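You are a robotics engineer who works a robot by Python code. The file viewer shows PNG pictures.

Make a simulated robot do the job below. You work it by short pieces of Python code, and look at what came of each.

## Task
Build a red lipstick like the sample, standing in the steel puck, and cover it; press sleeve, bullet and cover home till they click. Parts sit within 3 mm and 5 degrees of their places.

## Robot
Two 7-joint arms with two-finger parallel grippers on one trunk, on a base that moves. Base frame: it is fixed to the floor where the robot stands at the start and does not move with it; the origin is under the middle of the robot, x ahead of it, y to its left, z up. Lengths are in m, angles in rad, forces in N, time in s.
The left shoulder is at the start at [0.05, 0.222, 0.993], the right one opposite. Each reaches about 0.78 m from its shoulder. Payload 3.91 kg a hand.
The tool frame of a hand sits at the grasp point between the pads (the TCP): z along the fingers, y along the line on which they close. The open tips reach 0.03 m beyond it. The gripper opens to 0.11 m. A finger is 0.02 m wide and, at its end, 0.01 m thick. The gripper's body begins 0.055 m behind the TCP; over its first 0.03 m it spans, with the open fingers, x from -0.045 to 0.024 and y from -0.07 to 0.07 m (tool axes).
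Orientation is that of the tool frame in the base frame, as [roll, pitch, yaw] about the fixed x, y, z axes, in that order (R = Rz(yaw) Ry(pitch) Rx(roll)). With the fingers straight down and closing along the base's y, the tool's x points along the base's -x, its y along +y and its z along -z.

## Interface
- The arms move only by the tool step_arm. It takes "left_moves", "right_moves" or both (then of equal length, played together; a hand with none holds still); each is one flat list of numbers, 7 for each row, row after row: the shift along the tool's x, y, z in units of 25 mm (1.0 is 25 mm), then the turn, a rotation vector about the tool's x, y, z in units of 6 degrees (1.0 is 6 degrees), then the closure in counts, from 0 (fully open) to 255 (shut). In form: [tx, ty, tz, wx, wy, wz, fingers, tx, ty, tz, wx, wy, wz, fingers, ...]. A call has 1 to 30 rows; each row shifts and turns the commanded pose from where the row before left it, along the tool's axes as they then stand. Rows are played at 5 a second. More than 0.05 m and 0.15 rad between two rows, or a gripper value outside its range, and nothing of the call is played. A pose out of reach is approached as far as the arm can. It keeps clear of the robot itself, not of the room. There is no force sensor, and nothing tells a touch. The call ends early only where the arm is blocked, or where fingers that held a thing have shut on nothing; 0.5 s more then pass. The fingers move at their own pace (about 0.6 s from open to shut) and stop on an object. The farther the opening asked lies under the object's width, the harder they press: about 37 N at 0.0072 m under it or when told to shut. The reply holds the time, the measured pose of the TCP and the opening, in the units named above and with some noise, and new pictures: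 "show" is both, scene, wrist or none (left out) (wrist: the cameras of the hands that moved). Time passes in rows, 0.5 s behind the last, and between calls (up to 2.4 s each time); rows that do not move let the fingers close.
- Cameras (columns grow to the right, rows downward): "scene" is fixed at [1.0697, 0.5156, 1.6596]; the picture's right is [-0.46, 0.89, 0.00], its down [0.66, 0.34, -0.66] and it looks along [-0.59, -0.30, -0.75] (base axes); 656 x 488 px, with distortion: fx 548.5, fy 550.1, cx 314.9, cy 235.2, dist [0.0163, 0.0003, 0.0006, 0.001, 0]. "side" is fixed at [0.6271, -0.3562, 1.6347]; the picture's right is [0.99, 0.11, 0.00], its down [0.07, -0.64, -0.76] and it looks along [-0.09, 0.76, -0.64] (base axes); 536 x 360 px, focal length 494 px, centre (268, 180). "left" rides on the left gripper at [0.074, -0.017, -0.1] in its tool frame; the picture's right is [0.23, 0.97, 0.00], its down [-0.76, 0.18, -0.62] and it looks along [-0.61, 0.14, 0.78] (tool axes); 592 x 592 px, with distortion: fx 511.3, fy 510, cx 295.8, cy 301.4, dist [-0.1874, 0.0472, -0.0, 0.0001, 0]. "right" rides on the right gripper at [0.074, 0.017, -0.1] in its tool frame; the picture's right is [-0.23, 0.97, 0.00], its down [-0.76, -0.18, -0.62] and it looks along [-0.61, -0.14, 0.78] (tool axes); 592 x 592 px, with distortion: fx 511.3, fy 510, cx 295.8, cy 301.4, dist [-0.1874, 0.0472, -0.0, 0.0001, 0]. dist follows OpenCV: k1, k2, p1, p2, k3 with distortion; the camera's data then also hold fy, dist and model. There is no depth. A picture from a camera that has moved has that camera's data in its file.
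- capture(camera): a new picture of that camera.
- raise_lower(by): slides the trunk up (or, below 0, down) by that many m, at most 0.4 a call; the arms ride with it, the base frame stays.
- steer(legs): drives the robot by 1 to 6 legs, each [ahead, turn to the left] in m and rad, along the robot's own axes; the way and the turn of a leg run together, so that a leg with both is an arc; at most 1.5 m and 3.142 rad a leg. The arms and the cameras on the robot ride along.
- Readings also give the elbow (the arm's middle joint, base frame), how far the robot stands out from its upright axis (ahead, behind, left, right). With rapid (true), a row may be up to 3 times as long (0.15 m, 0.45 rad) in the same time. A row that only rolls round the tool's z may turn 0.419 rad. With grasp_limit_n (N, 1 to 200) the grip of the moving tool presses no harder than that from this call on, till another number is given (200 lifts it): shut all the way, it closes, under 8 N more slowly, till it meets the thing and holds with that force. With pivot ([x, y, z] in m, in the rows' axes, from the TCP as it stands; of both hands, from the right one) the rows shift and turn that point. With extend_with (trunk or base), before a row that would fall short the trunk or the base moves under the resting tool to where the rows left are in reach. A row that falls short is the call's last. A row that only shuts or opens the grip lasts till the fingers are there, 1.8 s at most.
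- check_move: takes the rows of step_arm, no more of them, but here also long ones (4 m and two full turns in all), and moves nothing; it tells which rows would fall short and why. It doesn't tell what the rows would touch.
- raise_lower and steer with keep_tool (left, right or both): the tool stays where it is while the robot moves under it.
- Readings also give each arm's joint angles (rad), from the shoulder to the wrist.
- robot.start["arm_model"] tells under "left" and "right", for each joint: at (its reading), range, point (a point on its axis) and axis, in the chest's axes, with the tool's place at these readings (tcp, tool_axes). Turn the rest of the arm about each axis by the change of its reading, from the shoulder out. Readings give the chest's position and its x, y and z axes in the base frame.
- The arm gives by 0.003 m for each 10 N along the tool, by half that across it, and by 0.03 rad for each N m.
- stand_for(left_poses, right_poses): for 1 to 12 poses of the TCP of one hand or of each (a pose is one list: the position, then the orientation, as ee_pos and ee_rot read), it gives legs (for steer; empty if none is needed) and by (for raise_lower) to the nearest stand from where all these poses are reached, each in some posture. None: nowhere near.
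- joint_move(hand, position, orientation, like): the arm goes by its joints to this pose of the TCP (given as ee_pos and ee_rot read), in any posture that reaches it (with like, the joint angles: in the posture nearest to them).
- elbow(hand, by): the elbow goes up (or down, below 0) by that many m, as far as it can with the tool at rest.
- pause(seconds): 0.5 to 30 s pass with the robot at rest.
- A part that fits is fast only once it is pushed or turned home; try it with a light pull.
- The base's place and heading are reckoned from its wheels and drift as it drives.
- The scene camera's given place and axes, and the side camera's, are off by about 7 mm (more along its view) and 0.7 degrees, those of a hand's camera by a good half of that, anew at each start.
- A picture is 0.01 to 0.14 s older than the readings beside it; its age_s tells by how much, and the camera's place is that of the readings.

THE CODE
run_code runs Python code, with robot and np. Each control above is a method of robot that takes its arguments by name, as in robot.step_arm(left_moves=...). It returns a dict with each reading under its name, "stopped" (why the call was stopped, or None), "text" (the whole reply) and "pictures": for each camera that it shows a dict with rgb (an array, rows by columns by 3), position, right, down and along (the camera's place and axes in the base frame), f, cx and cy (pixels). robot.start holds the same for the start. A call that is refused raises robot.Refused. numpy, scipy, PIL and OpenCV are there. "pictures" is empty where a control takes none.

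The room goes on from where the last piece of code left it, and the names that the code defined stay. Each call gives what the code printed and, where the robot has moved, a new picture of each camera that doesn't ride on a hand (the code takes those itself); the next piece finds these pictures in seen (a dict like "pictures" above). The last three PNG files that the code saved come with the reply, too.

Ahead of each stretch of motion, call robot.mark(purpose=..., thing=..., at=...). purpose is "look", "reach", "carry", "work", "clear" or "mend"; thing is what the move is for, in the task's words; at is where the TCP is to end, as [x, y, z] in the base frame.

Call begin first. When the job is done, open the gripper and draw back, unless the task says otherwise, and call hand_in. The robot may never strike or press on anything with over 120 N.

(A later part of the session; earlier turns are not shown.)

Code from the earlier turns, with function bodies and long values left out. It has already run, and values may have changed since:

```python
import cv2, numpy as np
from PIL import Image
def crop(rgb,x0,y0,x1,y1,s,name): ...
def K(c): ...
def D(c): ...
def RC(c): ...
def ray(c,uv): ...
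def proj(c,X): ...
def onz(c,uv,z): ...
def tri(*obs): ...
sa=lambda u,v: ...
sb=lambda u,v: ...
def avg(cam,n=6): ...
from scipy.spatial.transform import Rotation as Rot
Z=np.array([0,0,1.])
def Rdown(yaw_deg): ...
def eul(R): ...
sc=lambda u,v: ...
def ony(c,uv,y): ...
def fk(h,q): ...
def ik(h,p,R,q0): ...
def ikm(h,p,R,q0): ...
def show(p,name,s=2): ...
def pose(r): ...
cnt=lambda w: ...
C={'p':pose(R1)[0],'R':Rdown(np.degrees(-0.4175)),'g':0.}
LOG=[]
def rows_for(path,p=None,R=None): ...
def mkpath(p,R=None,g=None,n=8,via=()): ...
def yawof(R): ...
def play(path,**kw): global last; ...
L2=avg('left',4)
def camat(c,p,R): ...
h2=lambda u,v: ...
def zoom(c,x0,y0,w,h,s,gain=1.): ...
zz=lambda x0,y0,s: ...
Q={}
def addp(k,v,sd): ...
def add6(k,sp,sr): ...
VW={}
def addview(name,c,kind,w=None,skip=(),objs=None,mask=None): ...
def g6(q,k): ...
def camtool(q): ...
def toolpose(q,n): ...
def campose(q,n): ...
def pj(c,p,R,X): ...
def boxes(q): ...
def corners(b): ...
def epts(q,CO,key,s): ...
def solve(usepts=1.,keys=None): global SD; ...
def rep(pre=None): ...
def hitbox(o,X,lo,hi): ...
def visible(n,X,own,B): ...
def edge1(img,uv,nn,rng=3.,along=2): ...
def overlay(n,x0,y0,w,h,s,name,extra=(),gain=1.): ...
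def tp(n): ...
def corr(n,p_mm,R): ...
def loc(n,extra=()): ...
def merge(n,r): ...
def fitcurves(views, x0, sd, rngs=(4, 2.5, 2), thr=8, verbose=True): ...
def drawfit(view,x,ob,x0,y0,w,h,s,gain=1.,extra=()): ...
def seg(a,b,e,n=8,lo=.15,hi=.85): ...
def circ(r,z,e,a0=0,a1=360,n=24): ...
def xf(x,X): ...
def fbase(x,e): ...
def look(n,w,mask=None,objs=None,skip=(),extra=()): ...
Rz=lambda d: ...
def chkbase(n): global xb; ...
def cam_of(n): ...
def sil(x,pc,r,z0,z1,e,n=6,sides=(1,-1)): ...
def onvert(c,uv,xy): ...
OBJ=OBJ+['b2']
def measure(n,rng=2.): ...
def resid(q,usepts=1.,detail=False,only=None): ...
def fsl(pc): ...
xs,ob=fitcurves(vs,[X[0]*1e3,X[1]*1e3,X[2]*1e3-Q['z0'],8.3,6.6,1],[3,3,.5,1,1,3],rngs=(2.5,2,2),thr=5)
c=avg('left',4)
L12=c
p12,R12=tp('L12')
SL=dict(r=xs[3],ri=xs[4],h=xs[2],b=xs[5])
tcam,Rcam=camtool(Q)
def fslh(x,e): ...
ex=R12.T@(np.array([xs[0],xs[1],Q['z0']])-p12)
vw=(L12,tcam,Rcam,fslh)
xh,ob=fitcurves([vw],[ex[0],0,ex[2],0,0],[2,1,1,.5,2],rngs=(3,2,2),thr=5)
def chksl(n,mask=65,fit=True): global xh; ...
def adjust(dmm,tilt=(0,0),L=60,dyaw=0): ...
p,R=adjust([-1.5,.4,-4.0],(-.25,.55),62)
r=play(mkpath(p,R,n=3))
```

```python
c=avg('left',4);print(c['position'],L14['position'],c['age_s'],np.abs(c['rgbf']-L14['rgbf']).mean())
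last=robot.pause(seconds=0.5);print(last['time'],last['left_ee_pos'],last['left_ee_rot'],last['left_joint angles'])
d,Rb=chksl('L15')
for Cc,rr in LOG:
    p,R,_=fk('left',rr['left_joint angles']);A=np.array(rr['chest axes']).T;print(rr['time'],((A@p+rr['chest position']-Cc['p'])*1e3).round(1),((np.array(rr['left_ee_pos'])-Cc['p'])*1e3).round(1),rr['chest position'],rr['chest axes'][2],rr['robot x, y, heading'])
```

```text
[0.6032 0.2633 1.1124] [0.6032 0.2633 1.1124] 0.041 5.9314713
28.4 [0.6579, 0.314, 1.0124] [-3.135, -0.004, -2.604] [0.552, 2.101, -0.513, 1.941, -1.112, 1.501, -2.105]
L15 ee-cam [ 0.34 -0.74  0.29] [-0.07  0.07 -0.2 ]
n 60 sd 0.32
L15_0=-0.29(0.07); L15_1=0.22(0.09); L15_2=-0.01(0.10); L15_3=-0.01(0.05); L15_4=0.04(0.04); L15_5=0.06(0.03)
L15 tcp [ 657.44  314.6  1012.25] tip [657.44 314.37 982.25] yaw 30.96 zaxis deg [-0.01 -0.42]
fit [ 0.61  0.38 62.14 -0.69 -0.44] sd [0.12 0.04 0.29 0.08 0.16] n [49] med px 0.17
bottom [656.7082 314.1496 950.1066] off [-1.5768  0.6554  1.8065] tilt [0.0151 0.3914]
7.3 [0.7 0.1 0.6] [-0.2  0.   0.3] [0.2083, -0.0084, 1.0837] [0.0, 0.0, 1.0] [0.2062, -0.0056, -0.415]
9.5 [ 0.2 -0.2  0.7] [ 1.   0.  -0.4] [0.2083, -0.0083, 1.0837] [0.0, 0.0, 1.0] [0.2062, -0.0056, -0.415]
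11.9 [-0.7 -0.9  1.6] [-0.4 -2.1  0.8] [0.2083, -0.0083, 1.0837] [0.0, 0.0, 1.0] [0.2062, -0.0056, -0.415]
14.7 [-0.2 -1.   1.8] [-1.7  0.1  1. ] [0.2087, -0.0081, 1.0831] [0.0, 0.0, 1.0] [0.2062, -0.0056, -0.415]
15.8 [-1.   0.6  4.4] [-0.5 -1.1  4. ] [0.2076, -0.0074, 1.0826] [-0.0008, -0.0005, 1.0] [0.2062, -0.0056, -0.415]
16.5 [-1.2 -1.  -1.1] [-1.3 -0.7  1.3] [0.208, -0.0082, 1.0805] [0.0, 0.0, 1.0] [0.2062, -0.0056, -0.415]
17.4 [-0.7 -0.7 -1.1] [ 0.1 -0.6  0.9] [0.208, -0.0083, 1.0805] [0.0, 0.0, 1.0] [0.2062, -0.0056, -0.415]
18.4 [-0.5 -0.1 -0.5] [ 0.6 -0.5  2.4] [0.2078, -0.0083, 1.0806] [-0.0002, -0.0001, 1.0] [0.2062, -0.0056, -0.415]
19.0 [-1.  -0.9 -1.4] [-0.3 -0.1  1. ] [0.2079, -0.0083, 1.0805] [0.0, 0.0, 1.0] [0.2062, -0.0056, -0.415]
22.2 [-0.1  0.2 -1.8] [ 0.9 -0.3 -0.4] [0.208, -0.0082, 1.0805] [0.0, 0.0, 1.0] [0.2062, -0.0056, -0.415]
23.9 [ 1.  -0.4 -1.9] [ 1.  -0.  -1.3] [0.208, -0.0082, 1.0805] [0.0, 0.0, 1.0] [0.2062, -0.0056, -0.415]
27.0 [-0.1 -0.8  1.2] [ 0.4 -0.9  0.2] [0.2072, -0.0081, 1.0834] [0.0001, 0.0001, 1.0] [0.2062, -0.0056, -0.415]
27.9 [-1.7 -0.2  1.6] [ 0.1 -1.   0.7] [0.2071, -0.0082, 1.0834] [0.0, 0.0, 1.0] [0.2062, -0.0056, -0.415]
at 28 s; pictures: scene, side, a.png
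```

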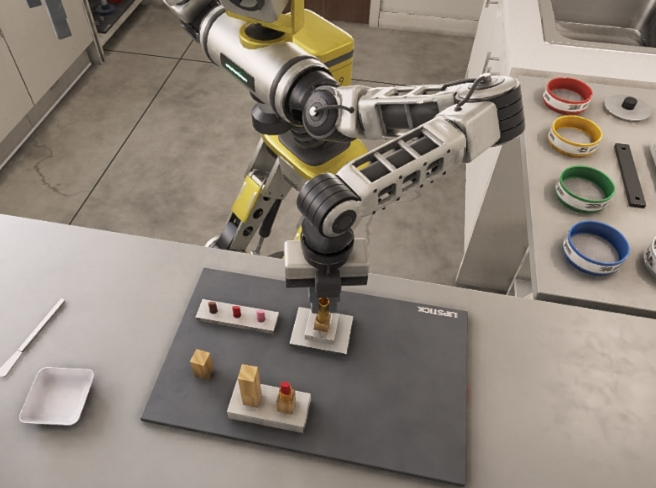

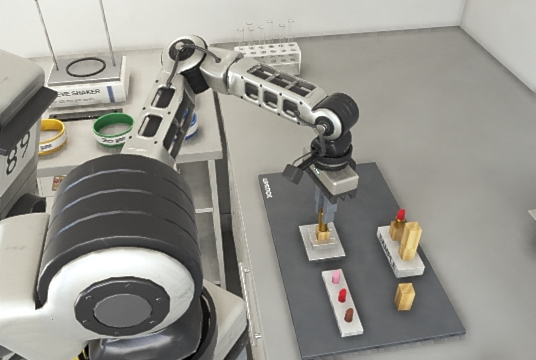

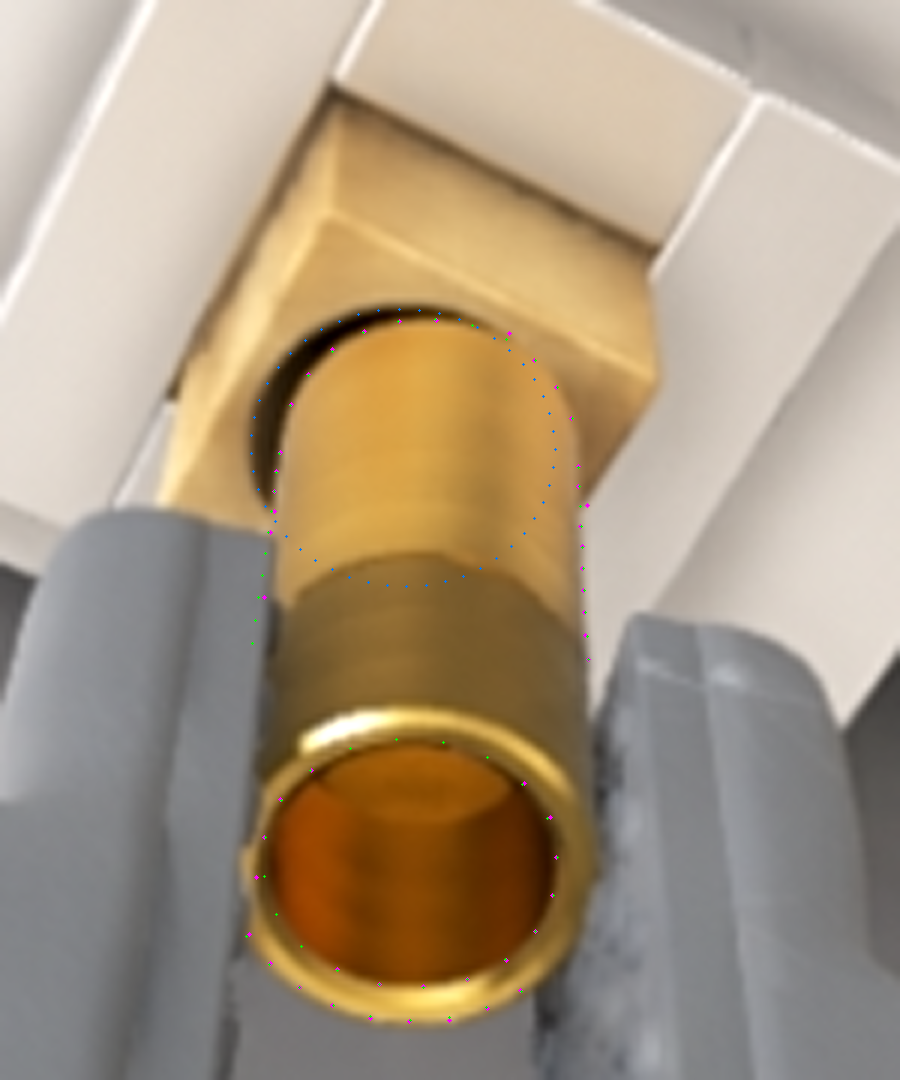

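```python
p,R=adjust([1.1,-1.0,-.9])
r=play(mkpath(p,R,n=2)+[(p,R,255.)])
d,Rb=chksl('L16',fit=False)
```

```text
stopped None t 29.1 pos [0.6585 0.313  1.0115] err mm [-0.3 -0.9  0.9] rot err deg [ 0.12  0.12 -0.14] w 0.0159 q [0.545, 2.094, -0.506, 1.939, -1.115, 1.501, -2.1] chest [0.2071, -0.0081, 1.0834]
L16 ee-cam [ 0.14 -0.47  0.57] [-0.16 -0.03 -0.09]
n 58 sd 0.34
L16_0=0.23(0.08); L16_1=0.04(0.11); L16_2=-0.06(0.11); L16_3=-0.05(0.06); L16_4=0.06(0.05); L16_5=0.05(0.03)
L16 tcp [ 658.66  313.27 1011.15] tip [658.68 313.06 981.15] yaw 30.95 zaxis deg [ 0.05 -0.4 ]
fit [ 0.47  0.44 62.12 -0.78 -0.64] sd [0.12 0.05 0.29 0.08 0.16] n [45] med px 0.16
bottom [657.983  312.852  949.0083] off [-0.3021 -0.6422  0.7082] tilt [0.0702 0.414 ]
at 29 s; pictures: scene, side, a.png
```

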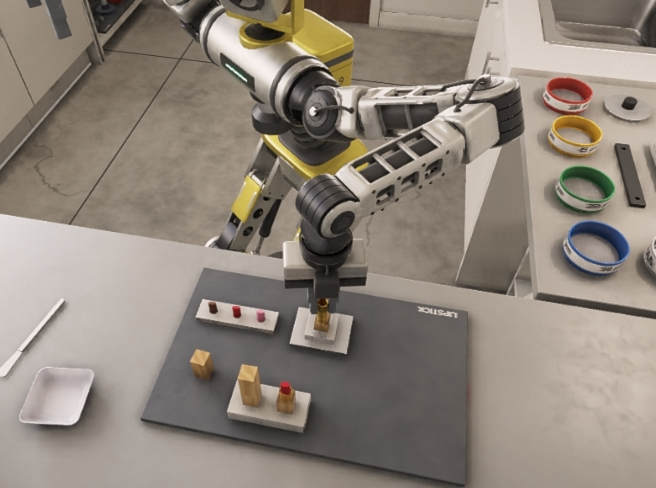

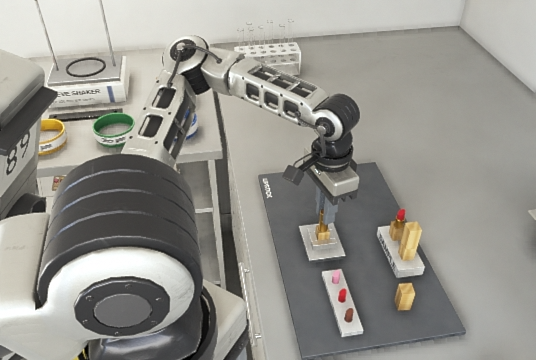

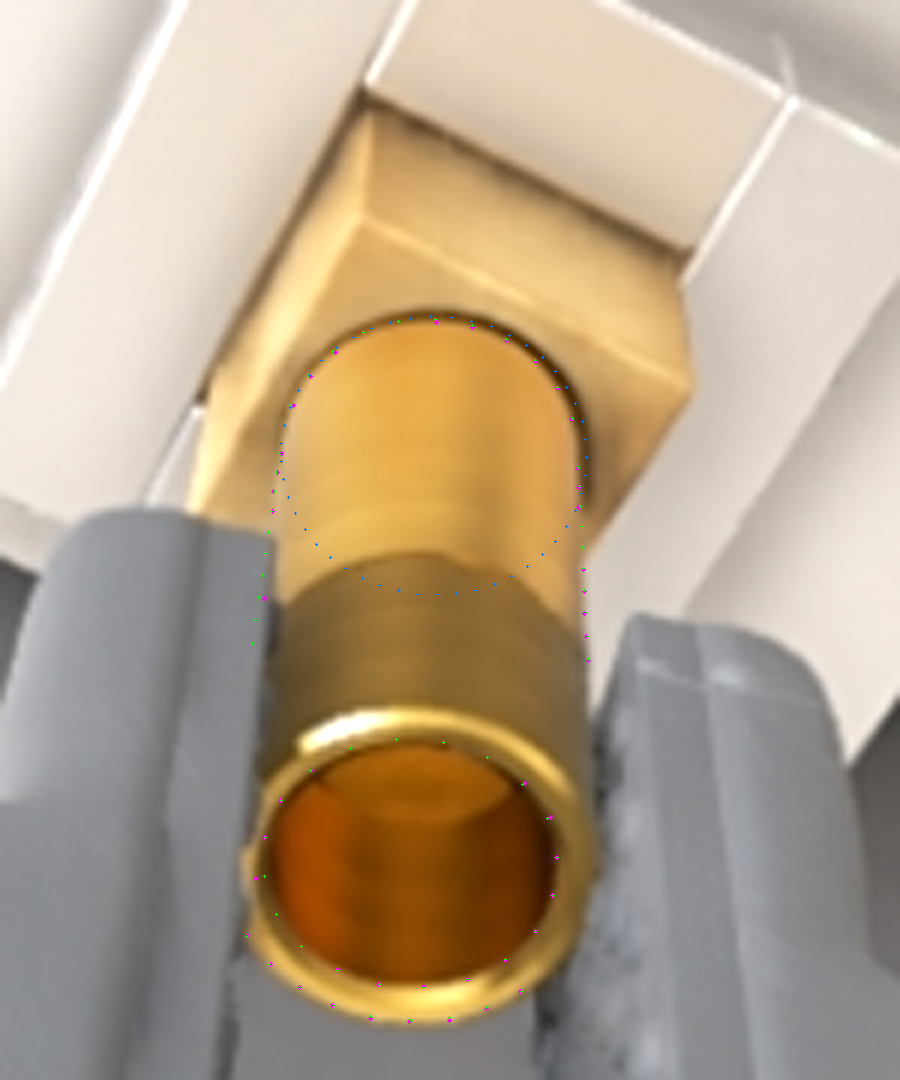

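```python
robot.mark(purpose='work',thing='sleeve',at=[.6585,.3134,.983])
p,R=adjust([-.2,.15,-.3])
r=play([(p,R,255.),(p-Z*.0012,R,255.),(p-Z*.0025,R,255.),(p-Z*.004,R,255.)])
look('L17',17,65);Image.fromarray(zoom(L17,220,105,150,180,5)).save('a.png')
```

```text
stopped None t 30.2 pos [0.6587 0.3135 1.0066] err mm [ 0.1 -0.5  0.3] rot err deg [ 0.12  0.12 -0.14] w 0.0159 q [0.543, 2.091, -0.517, 1.946, -1.124, 1.489, -2.096] chest [0.2071, -0.0081, 1.0834]
L17 ee-cam [-0.46  1.37 -0.06] [-0.11 -0.06 -0.03]
n 50 sd 0.17
L17_0=0.06(0.07); L17_1=0.05(0.11); L17_2=-0.19(0.11); L17_3=-0.08(0.07); L17_4=0.09(0.05); L17_5=0.05(0.03)
L17 tcp [ 658.99  312.87 1006.44] tip [658.99 312.63 976.45] yaw 30.92 zaxis deg [ 0.01 -0.45]
at 30 s; pictures: scene, side, a.png
```

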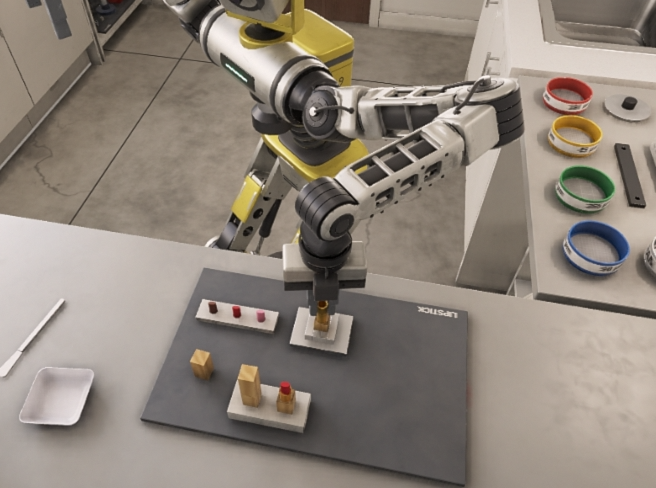

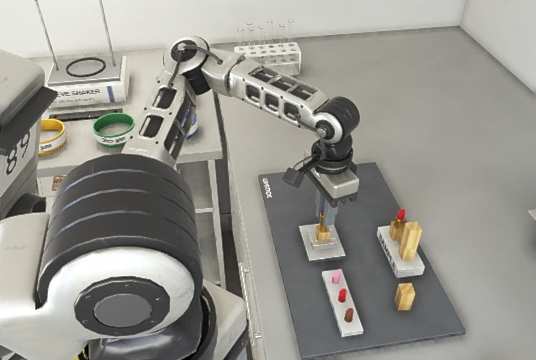

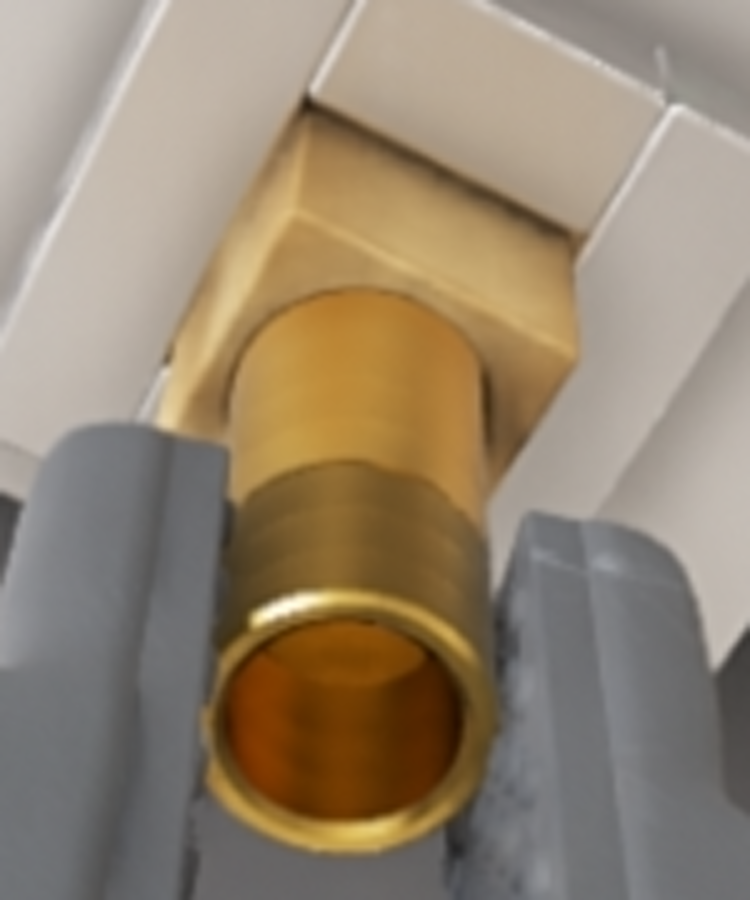

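```python
p=C['p']+[-.0001,.0003,-.0225];R=C['R']
r=play(mkpath(p,n=6)+[(p-Z*.0015*i,R,255.) for i in (1,2,3)])
def seat(n):
    p,R=look(n,17,50);c=globals()[n]
    def ftop(x,e): return np.concatenate([circ(SL['r'],0,e,130,230,9),circ(SL['ri'],0,e,n=20)])+[top0[0],x[0],x[1]]
    x,_=fitcurves([(c,tcam,Rcam,ftop)],top0[1:],[1,3],rngs=(3,2),thr=5)
    print('give',round(p[2]-C['p'][2]*1e3,2),'top over base',round(p[2]-x[1]-(Q['z0']+Q['pk.h']+Q['b.h']),2),'slip',round(x[1]-top0[2],2))
    Image.fromarray(zoom(c,210,105,170,190,5)).save('a.png')
top0=xf(np.r_[xh,0],np.array([[0,0,-SL['h']]]))[0];print(top0)
seat('L18')
```

```text
stopped None t 32.2 pos [0.6592 0.3143 0.9849] err mm [ 0.7 -0.   5.6] rot err deg [ 0.12  0.12 -0.03] w 0.0159 q [0.552, 2.077, -0.585, 1.974, -1.162, 1.426, -2.087] chest [0.2075, -0.0084, 1.0834]
[ 0.9572 -0.1547 17.2627]
L18 ee-cam [0.94 1.62 1.06] [-0.07  0.06  0.07]
n 33 sd 0.06
L18_0=-0.33(0.07); L18_1=-0.53(0.08); L18_2=-0.06(0.09); L18_3=-0.00(0.06); L18_4=0.01(0.06); L18_5=-0.02(0.04)
L18 tcp [658.4  312.96 984.31] tip [658.47 312.75 954.31] yaw 30.92 zaxis deg [ 0.14 -0.4 ]
fit [-0.17 17.15] sd [0.04 0.06] n [22] med px 0.22
give 5.01 top over base 18.86 slip -0.12
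at 32 s; pictures: scene, side, a.png
```

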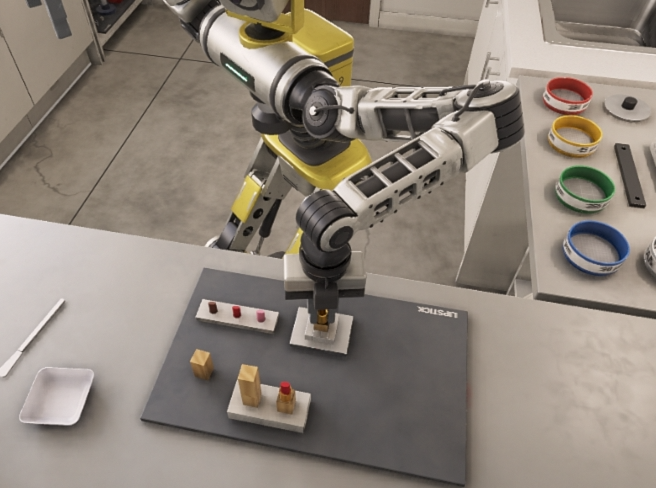

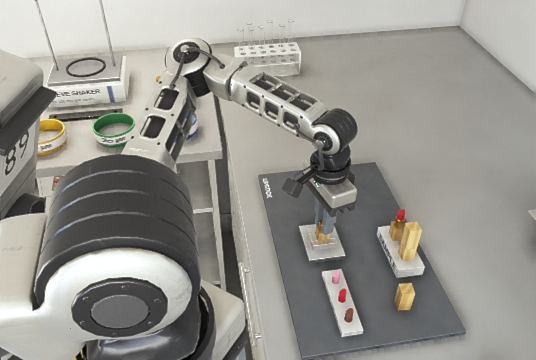

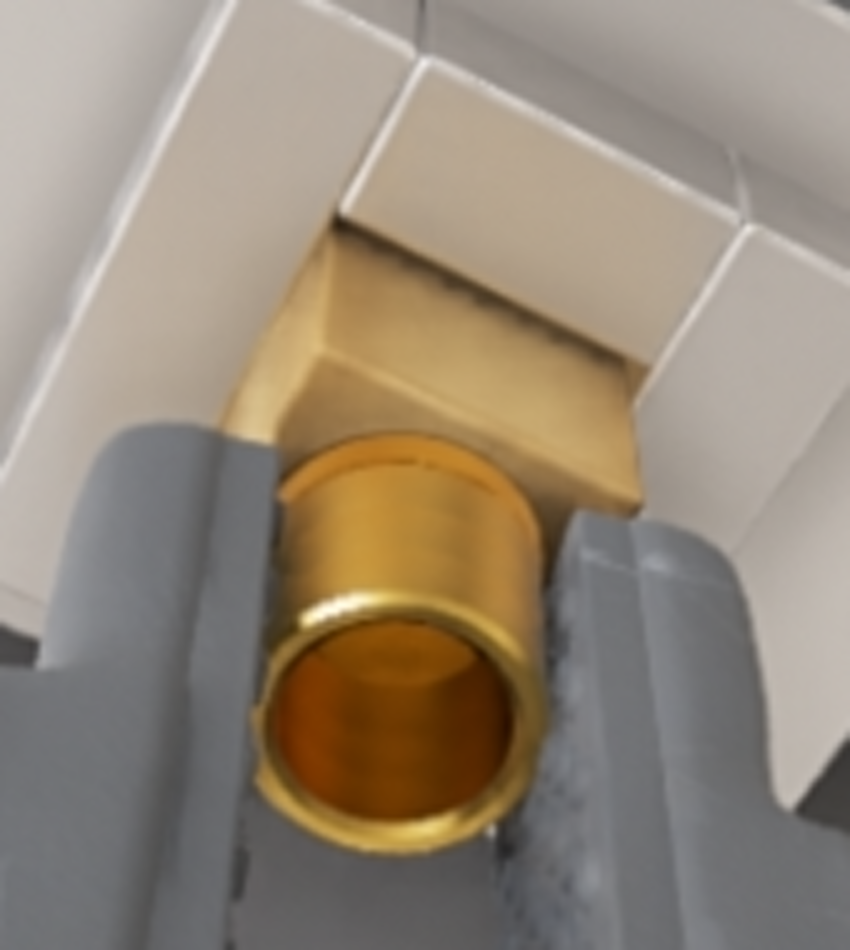

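```python
p=C['p'];R=C['R']
r=play([(p-Z*.0015*i,R,255.) for i in (1,2,3)])
seat('L19')
Image.fromarray(zoom(L2,330,295,65,105,10)).save('b.png')
```

```text
stopped None t 33.0 pos [0.6594 0.3144 0.9847] err mm [0.9 0.1 9.9] rot err deg [ 0.12  0.12 -0.03] w 0.0159 q [0.55, 2.073, -0.585, 1.972, -1.164, 1.426, -2.087] chest [0.2071, -0.0083, 1.0833]
L19 ee-cam [0.95 1.61 1.06] [-0.07  0.07  0.04]
n 32 sd 0.05
L19_0=-0.42(0.08); L19_1=-0.53(0.08); L19_2=-0.04(0.10); L19_3=-0.01(0.06); L19_4=0.01(0.06); L19_5=-0.01(0.05)
L19 tcp [658.5  313.07 984.13] tip [658.58 312.85 954.13] yaw 30.95 zaxis deg [ 0.15 -0.41]
fit [-0.16 17.06] sd [0.04 0.06] n [23] med px 0.24
give 9.34 top over base 18.77 slip -0.2
at 33 s; pictures: scene, side, a.png, b.png
```

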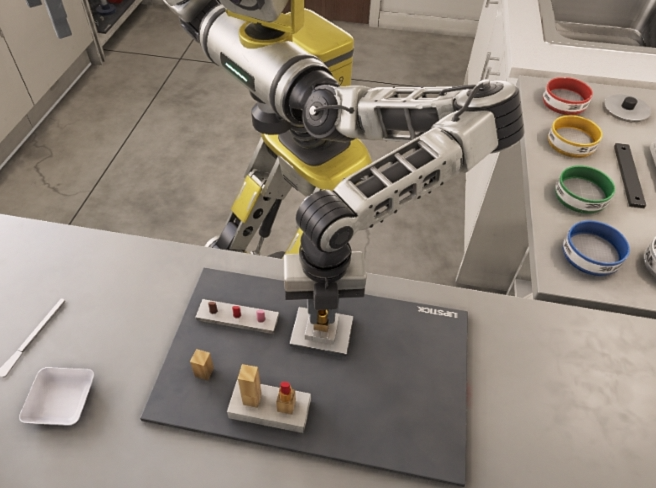

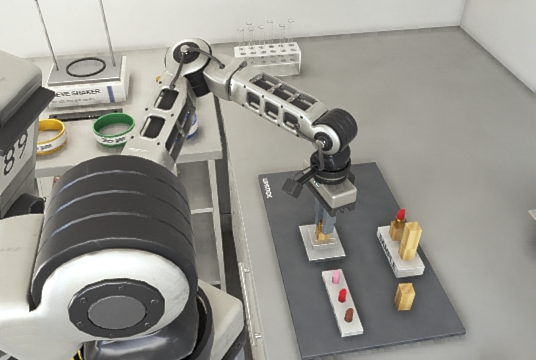

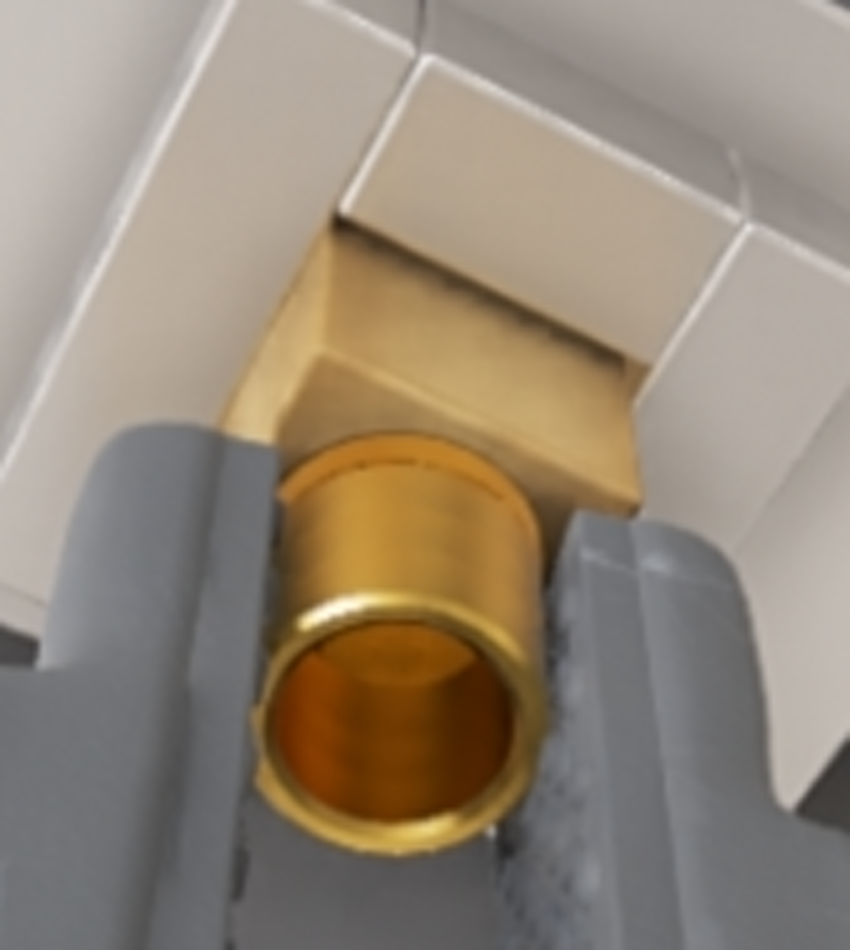

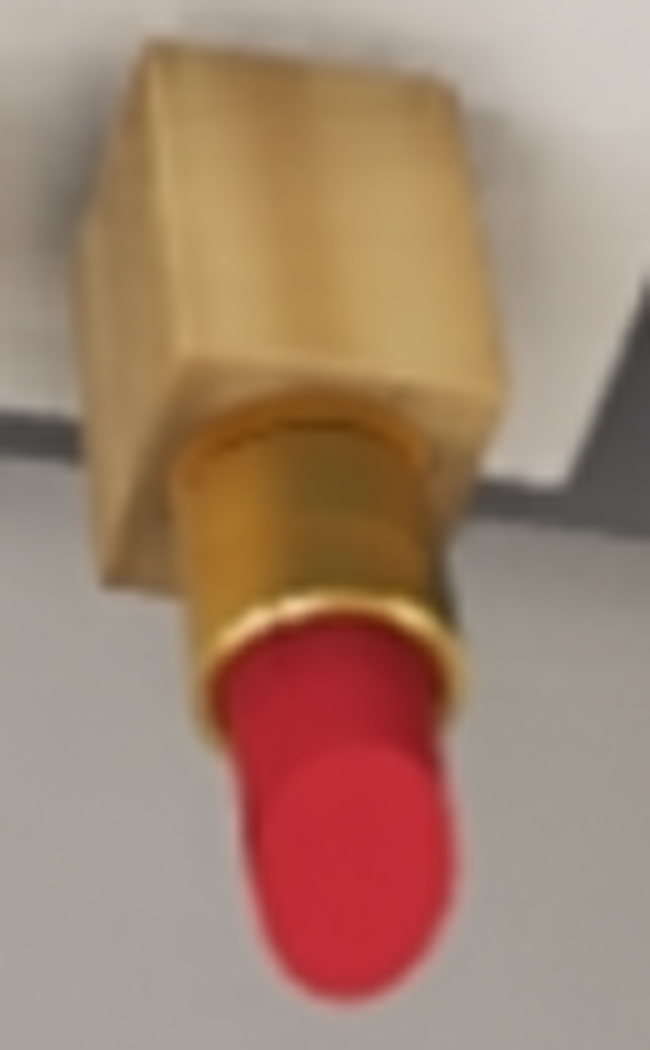

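```python
p=C['p'].copy();p[2]=.9875
r=play(mkpath(p,n=4))
seat('L20')
Image.fromarray(np.hstack([zoom(L19,230,125,130,160,5),zoom(L20,230,125,130,160,5)])).save('a.png')
```

```text
stopped None t 34.2 pos [0.6583 0.3133 0.9875] err mm [-0.2 -1.   0. ] rot err deg [ 0.02  0.07 -0.14] w 0.0159 q [0.557, 2.082, -0.581, 1.974, -1.155, 1.433, -2.089] chest [0.208, -0.0083, 1.0833]
L20 ee-cam [0.1  0.01 1.73] [-0.12  0.09  0.05]
n 33 sd 0.07
L20_0=-0.18(0.07); L20_1=0.02(0.08); L20_2=0.37(0.10); L20_3=-0.01(0.06); L20_4=0.00(0.06); L20_5=0.05(0.05)
L20 tcp [658.07 313.31 987.  ] tip [658.19 313.06 957.01] yaw 30.88 zaxis deg [ 0.22 -0.48]
fit [-0.17 16.98] sd [0.04 0.06] n [23] med px 0.29
give -0.5 top over base 21.72 slip -0.28
at 34 s; pictures: scene, side, a.png
```

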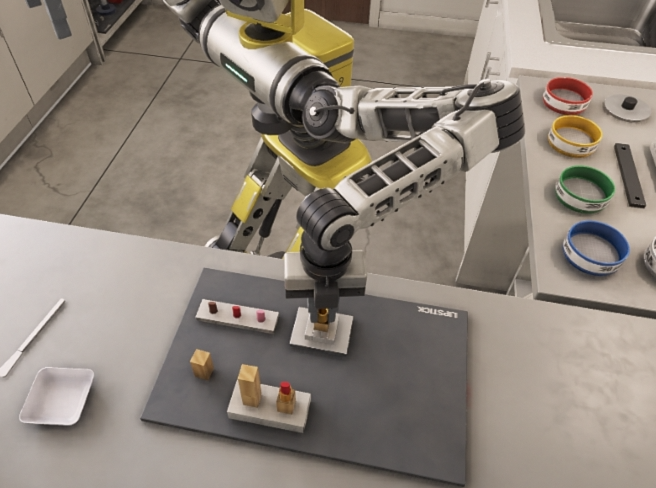

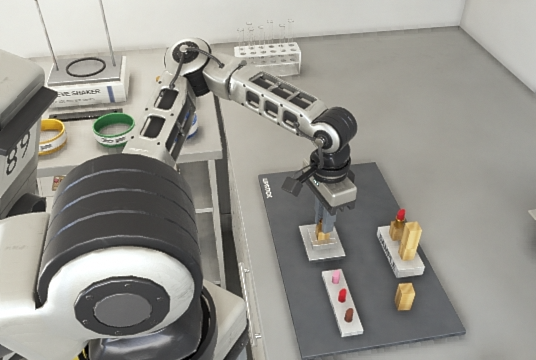

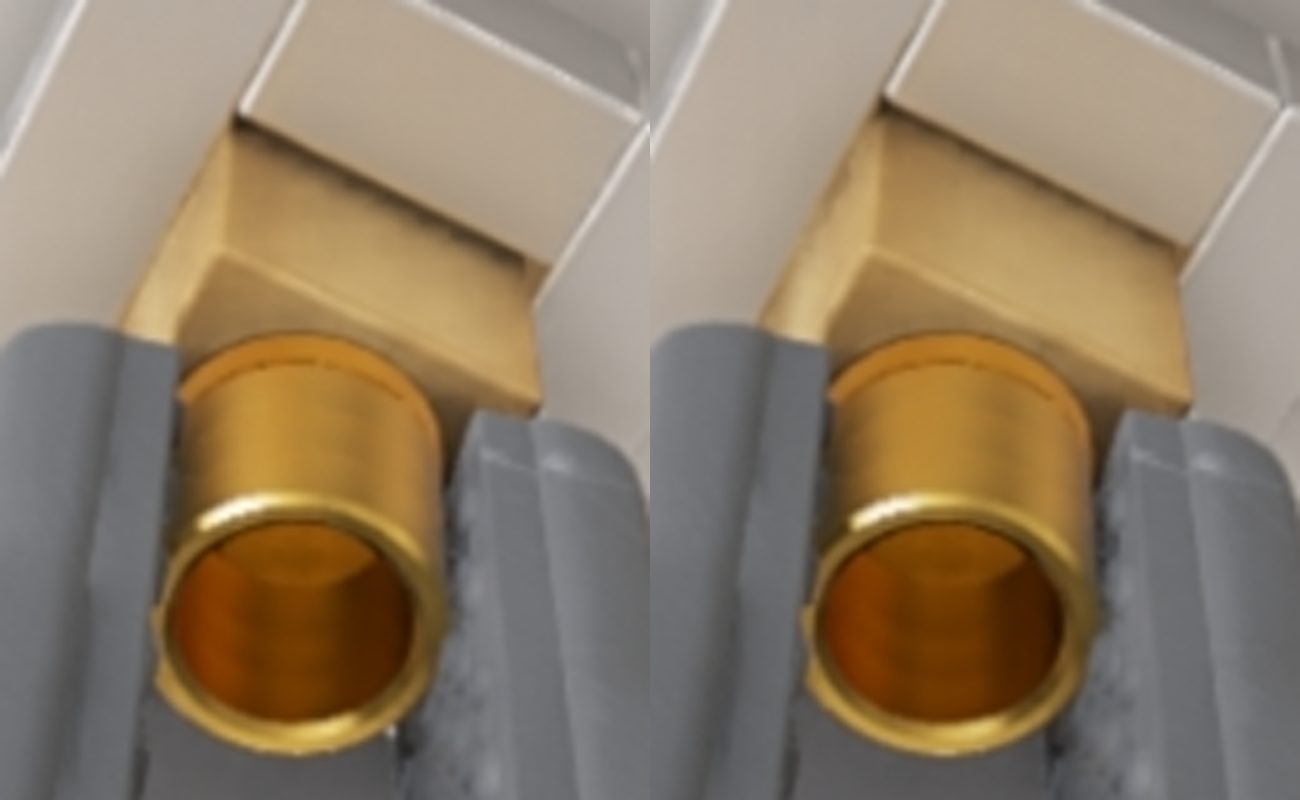

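```python
p=C['p'].copy();p[2]=.9838;p[0]-=.0002;R=C['R']
r=play(mkpath(p,n=2))
robot.mark(purpose='clear',thing='sleeve',at=[.658,.313,1.02])
r=play([(p,R,cnt(.027))])
look('L21',27,objs=OBJ,skip=('b2',));show(L21,'left.png')
def bullet_pts(y,pc,r,hc,k,phi,e,zlo,ell=(0,360,24),ns=6):
    # y: pose; z up; slant centre at hc, rising by k toward phi
    E=circ(r,0,e,*ell);E[:,2]=hc+k*E[:,0];E=E@Rz(phi).T
    d=(pc-y[:3])@cv2.Rodrigues(np.radians(y[3:6]))[0];a=np.arctan2(d[1],d[0]);b=np.arccos(r/np.hypot(d[0],d[1]));S=[]
    for s in(1,-1):
        t=a+s*b;S.append(seg([r*np.cos(t),r*np.sin(t),zlo],[r*np.cos(t),r*np.sin(t),hc+k*r*np.cos(t-np.radians(phi))],e,ns,0,.9))
    return xf(y,np.concatenate([E]+S))
def fb(pc,z0): return lambda x,e:bullet_pts(np.r_[x[0],x[1],z0,0,0,0],pc,x[2],x[3],x[4],x[5],e,4)
zr=Q['z0']+Q['rk.h']
vs=[(VW[n]['c'],*campose(Q,n),fb(campose(Q,n)[0],zr)) for n in('L2','L1','S0','D0')]
xr,ob=fitcurves(vs,[Q['rk.x'],Q['rk.y'],6.3,20,.7,16.4],[3,3,1,5,.5,20],rngs=(2.5,2,1.5,1.5),thr=4)
ims=[]
for v,o in zip(vs,ob):
    uv=pj(*v[:3],v[3](xr,0)).mean(0).astype(int);ims.append(drawfit(v,xr,o,uv[0]-18,uv[1]-25,36,50,9))
zs=Q['z0']+Q['sp.h']+Q['b.h']+18.5
vs=[(VW[n]['c'],*campose(Q,n),fb(campose(Q,n)[0],zs)) for n in('L2','L1','S0','D0')]
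xsm,ob=fitcurves(vs,[Q['s2.x'],Q['s2.y'],6.3,15,.7,16.4],[3,3,1,5,.5,20],rngs=(2.5,2,1.5,1.5),thr=4)
im2=[]
for v,o in zip(vs,ob):
    uv=pj(*v[:3],v[3](xsm,0)).mean(0).astype(int);im2.append(drawfit(v,xsm,o,uv[0]-18,uv[1]-25,36,50,9))
Image.fromarray(np.vstack([np.hstack(ims),np.hstack(im2)])).save('a.png');print(zr,zs)
```

```text
stopped None t 34.9 pos [0.6578 0.3148 0.9856] err mm [-0.5  0.5  1.8] rot err deg [ 0.02  0.07 -0.03] w 0.0159 q [0.559, 2.08, -0.59, 1.977, -1.161, 1.424, -2.089] chest [0.2079, -0.0084, 1.0834]
stopped None t 35.4 pos [0.6575 0.3146 0.9852] err mm [-0.8  0.3  1.4] rot err deg [ 0.02  0.07 -0.03] w 0.0268 q [0.559, 2.08, -0.592, 1.979, -1.162, 1.422, -2.087] chest [0.208, -0.0083, 1.0834]
L21 ee-cam [-0.46  0.7   2.43] [-0.21  0.2   0.02]
n 32 sd 0.14
L21_0=0.40(0.08); L21_1=-0.78(0.08); L21_2=-0.39(0.11); L21_3=-0.01(0.06); L21_4=-0.02(0.06); L21_5=-0.02(0.05)
L21 tcp [658.13 313.48 983.59] tip [658.29 313.25 953.59] yaw 30.95 zaxis deg [ 0.3  -0.43]
fit [697.3  178.56   6.28  19.42   0.63  16.73] sd [0.07 0.04 0.04 0.2  0.04 3.38] n [34, 31, 33, 32] med px 0.23
fit [799.29 328.83   6.2   14.51   0.75  18.31] sd [0.07 0.06 0.04 0.1  0.02 1.84] n [34, 34, 35, 35] med px 0.11
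917.1184029668701 978.9261341089431
at 35 s; pictures: scene, side, left.png, a.png
```

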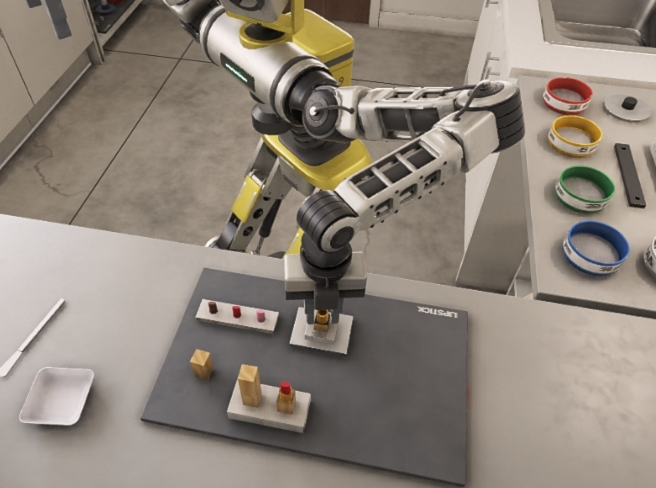

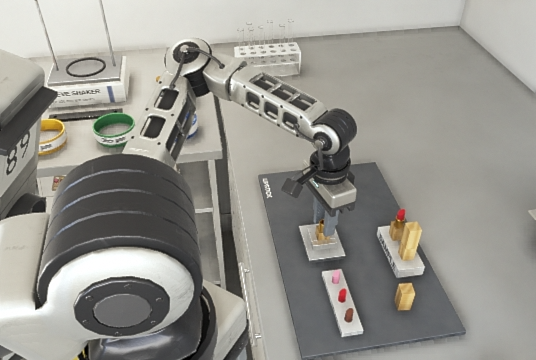

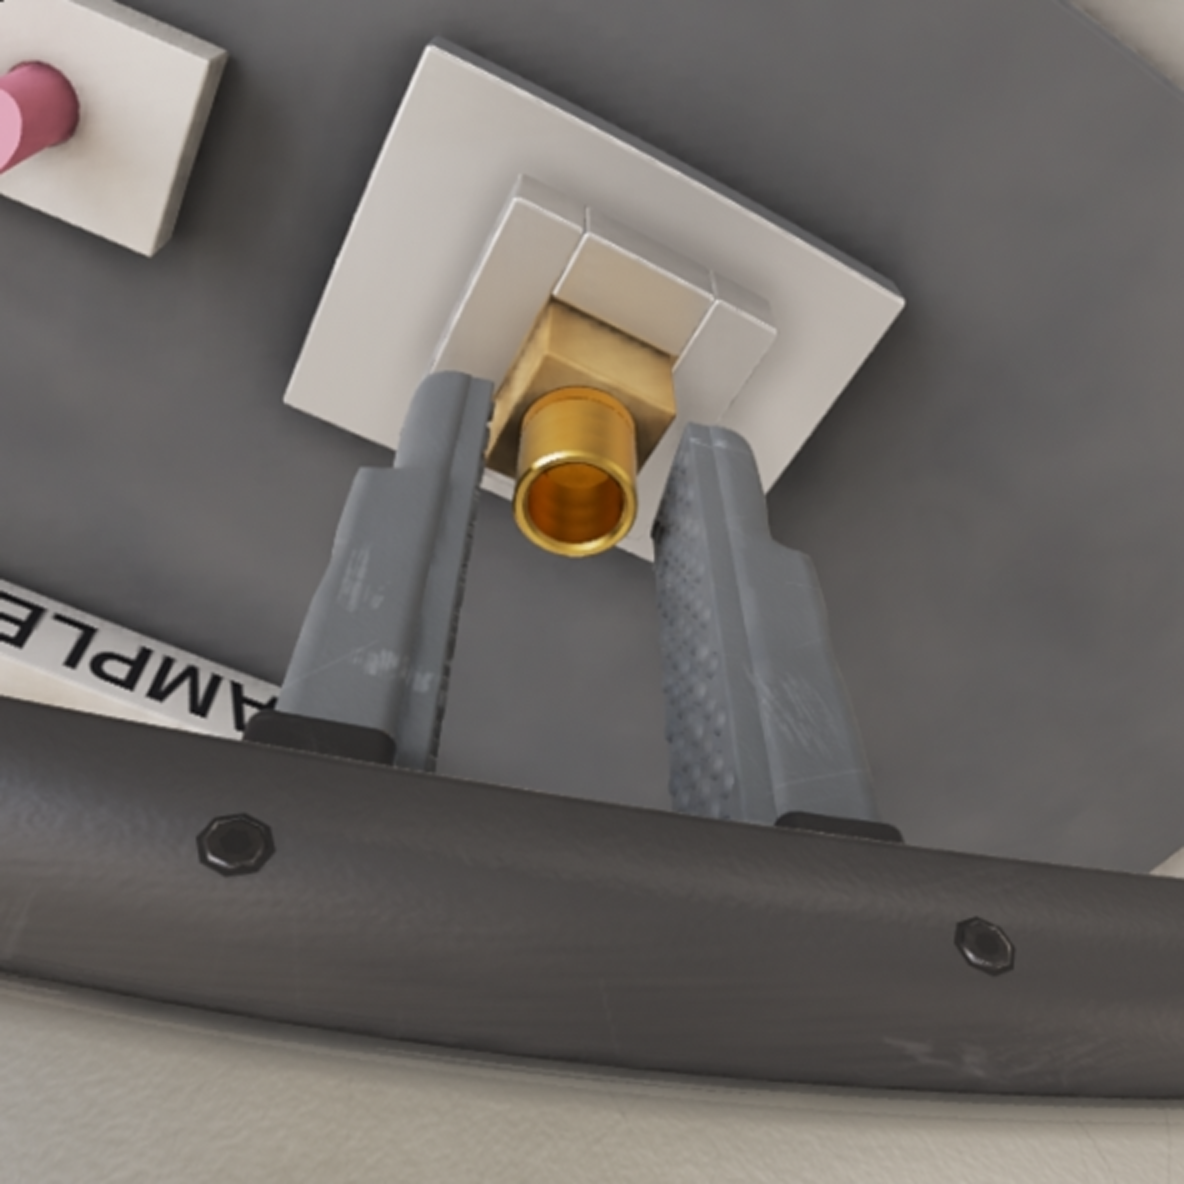

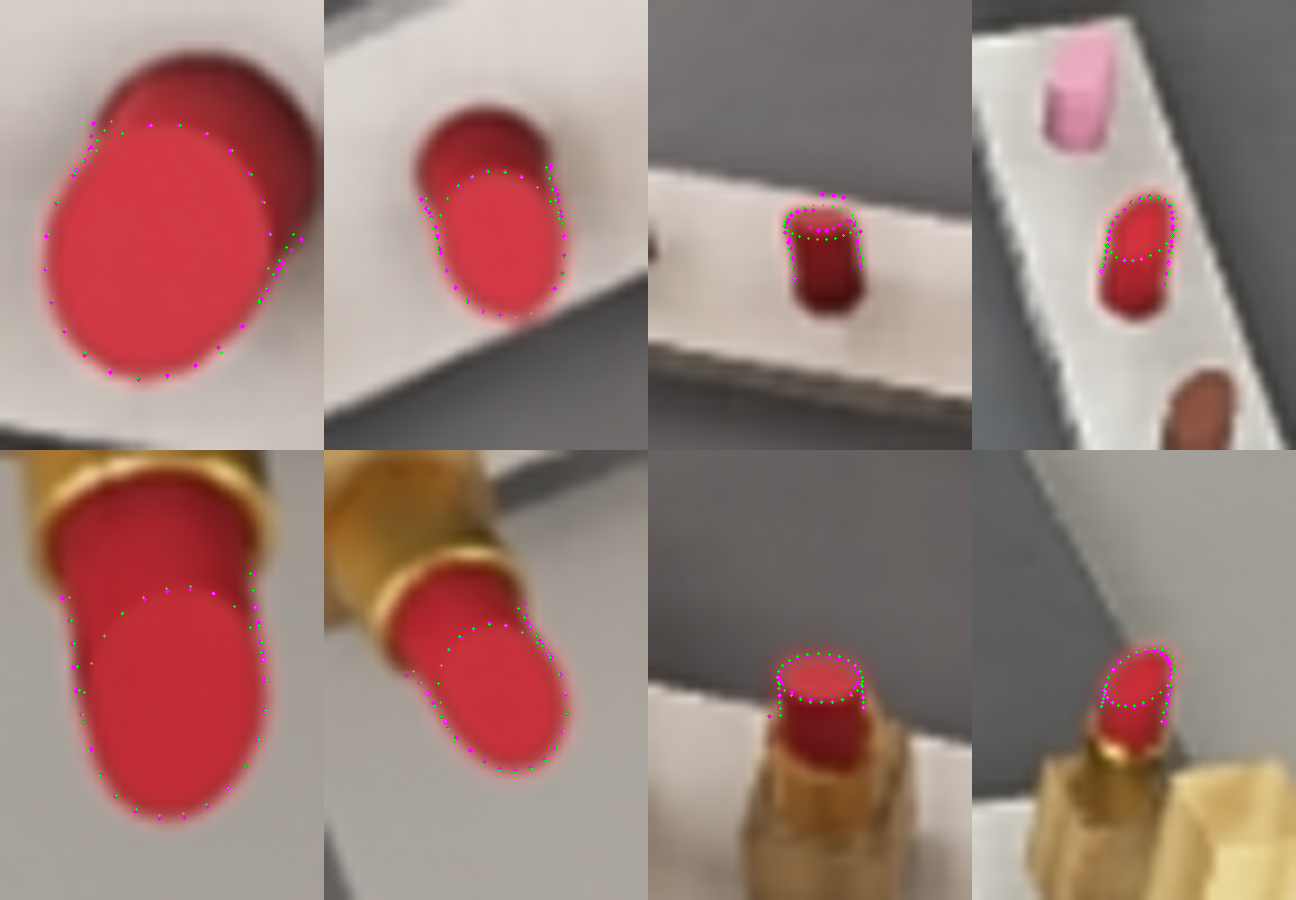

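```python
robot.mark(purpose='reach',thing='red bullet',at=[.6973,.1786,.9554])
p=np.array([.6975,.1792,.980])
r=play(mkpath(p,Rdown(16.4),n=12,via=[C['p']+[0,0,.045],C['p']+[0,0,.06],p+[0,0,.04]])+[(p,Rdown(16.4),C['g'])])
look('L22',27)
vs=[(VW[n]['c'],*campose(Q,n),fb(campose(Q,n)[0],zr)) for n in('L22','L2','L1','S0','D0')]
xr,ob=fitcurves(vs,[xr[0],xr[1],6.25,20,.77,16.4],[3,3,1,5,.1,20],rngs=(2.5,1.5,1.5),thr=4)
x22,ob=fitcurves(vs[:1],xr,[3,3,.1,.05,.05,20],rngs=(2.5,1.5,1.5),thr=4)
Image.fromarray(drawfit(vs[0],x22,ob[0],220,140,140,140,6)).save('b.png');overlay('L22',0,0,592,440,2,'a.png')
```

```text
stopped None t 38.3 pos [0.6974 0.1782 0.9793] err mm [-0.1 -1.  -0.7] rot err deg [0.09 0.03 0.02] w 0.0268 q [-0.258, 2.122, 0.225, 1.941, -1.091, 1.326, -1.993] chest [0.2093, -0.0081, 1.0821]
L22 ee-cam [-0.17 -0.27 -0.36] [-0.11  0.07 -0.03]
n 54 sd 0.19
L22_0=-0.19(0.11); L22_1=-0.32(0.08); L22_2=0.63(0.05); L22_3=0.01(0.05); L22_4=0.04(0.07); L22_5=0.12(0.05)
L22 tcp [697.3  178.01 980.11] tip [697.28 178.09 950.11] yaw 16.56 zaxis deg [-0.03  0.15]
fit [697.39 178.54   6.27  19.76   0.7   15.82] sd [0.06 0.03 0.03 0.15 0.02 2.03] n [31, 34, 33, 32, 32] med px 0.26
fit [697.5  178.52   6.32  19.76   0.7   16.3 ] sd [0.05 0.04 0.03 0.05 0.02 2.77] n [30] med px 0.13
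at 38 s; pictures: scene, side, b.png, a.png
```

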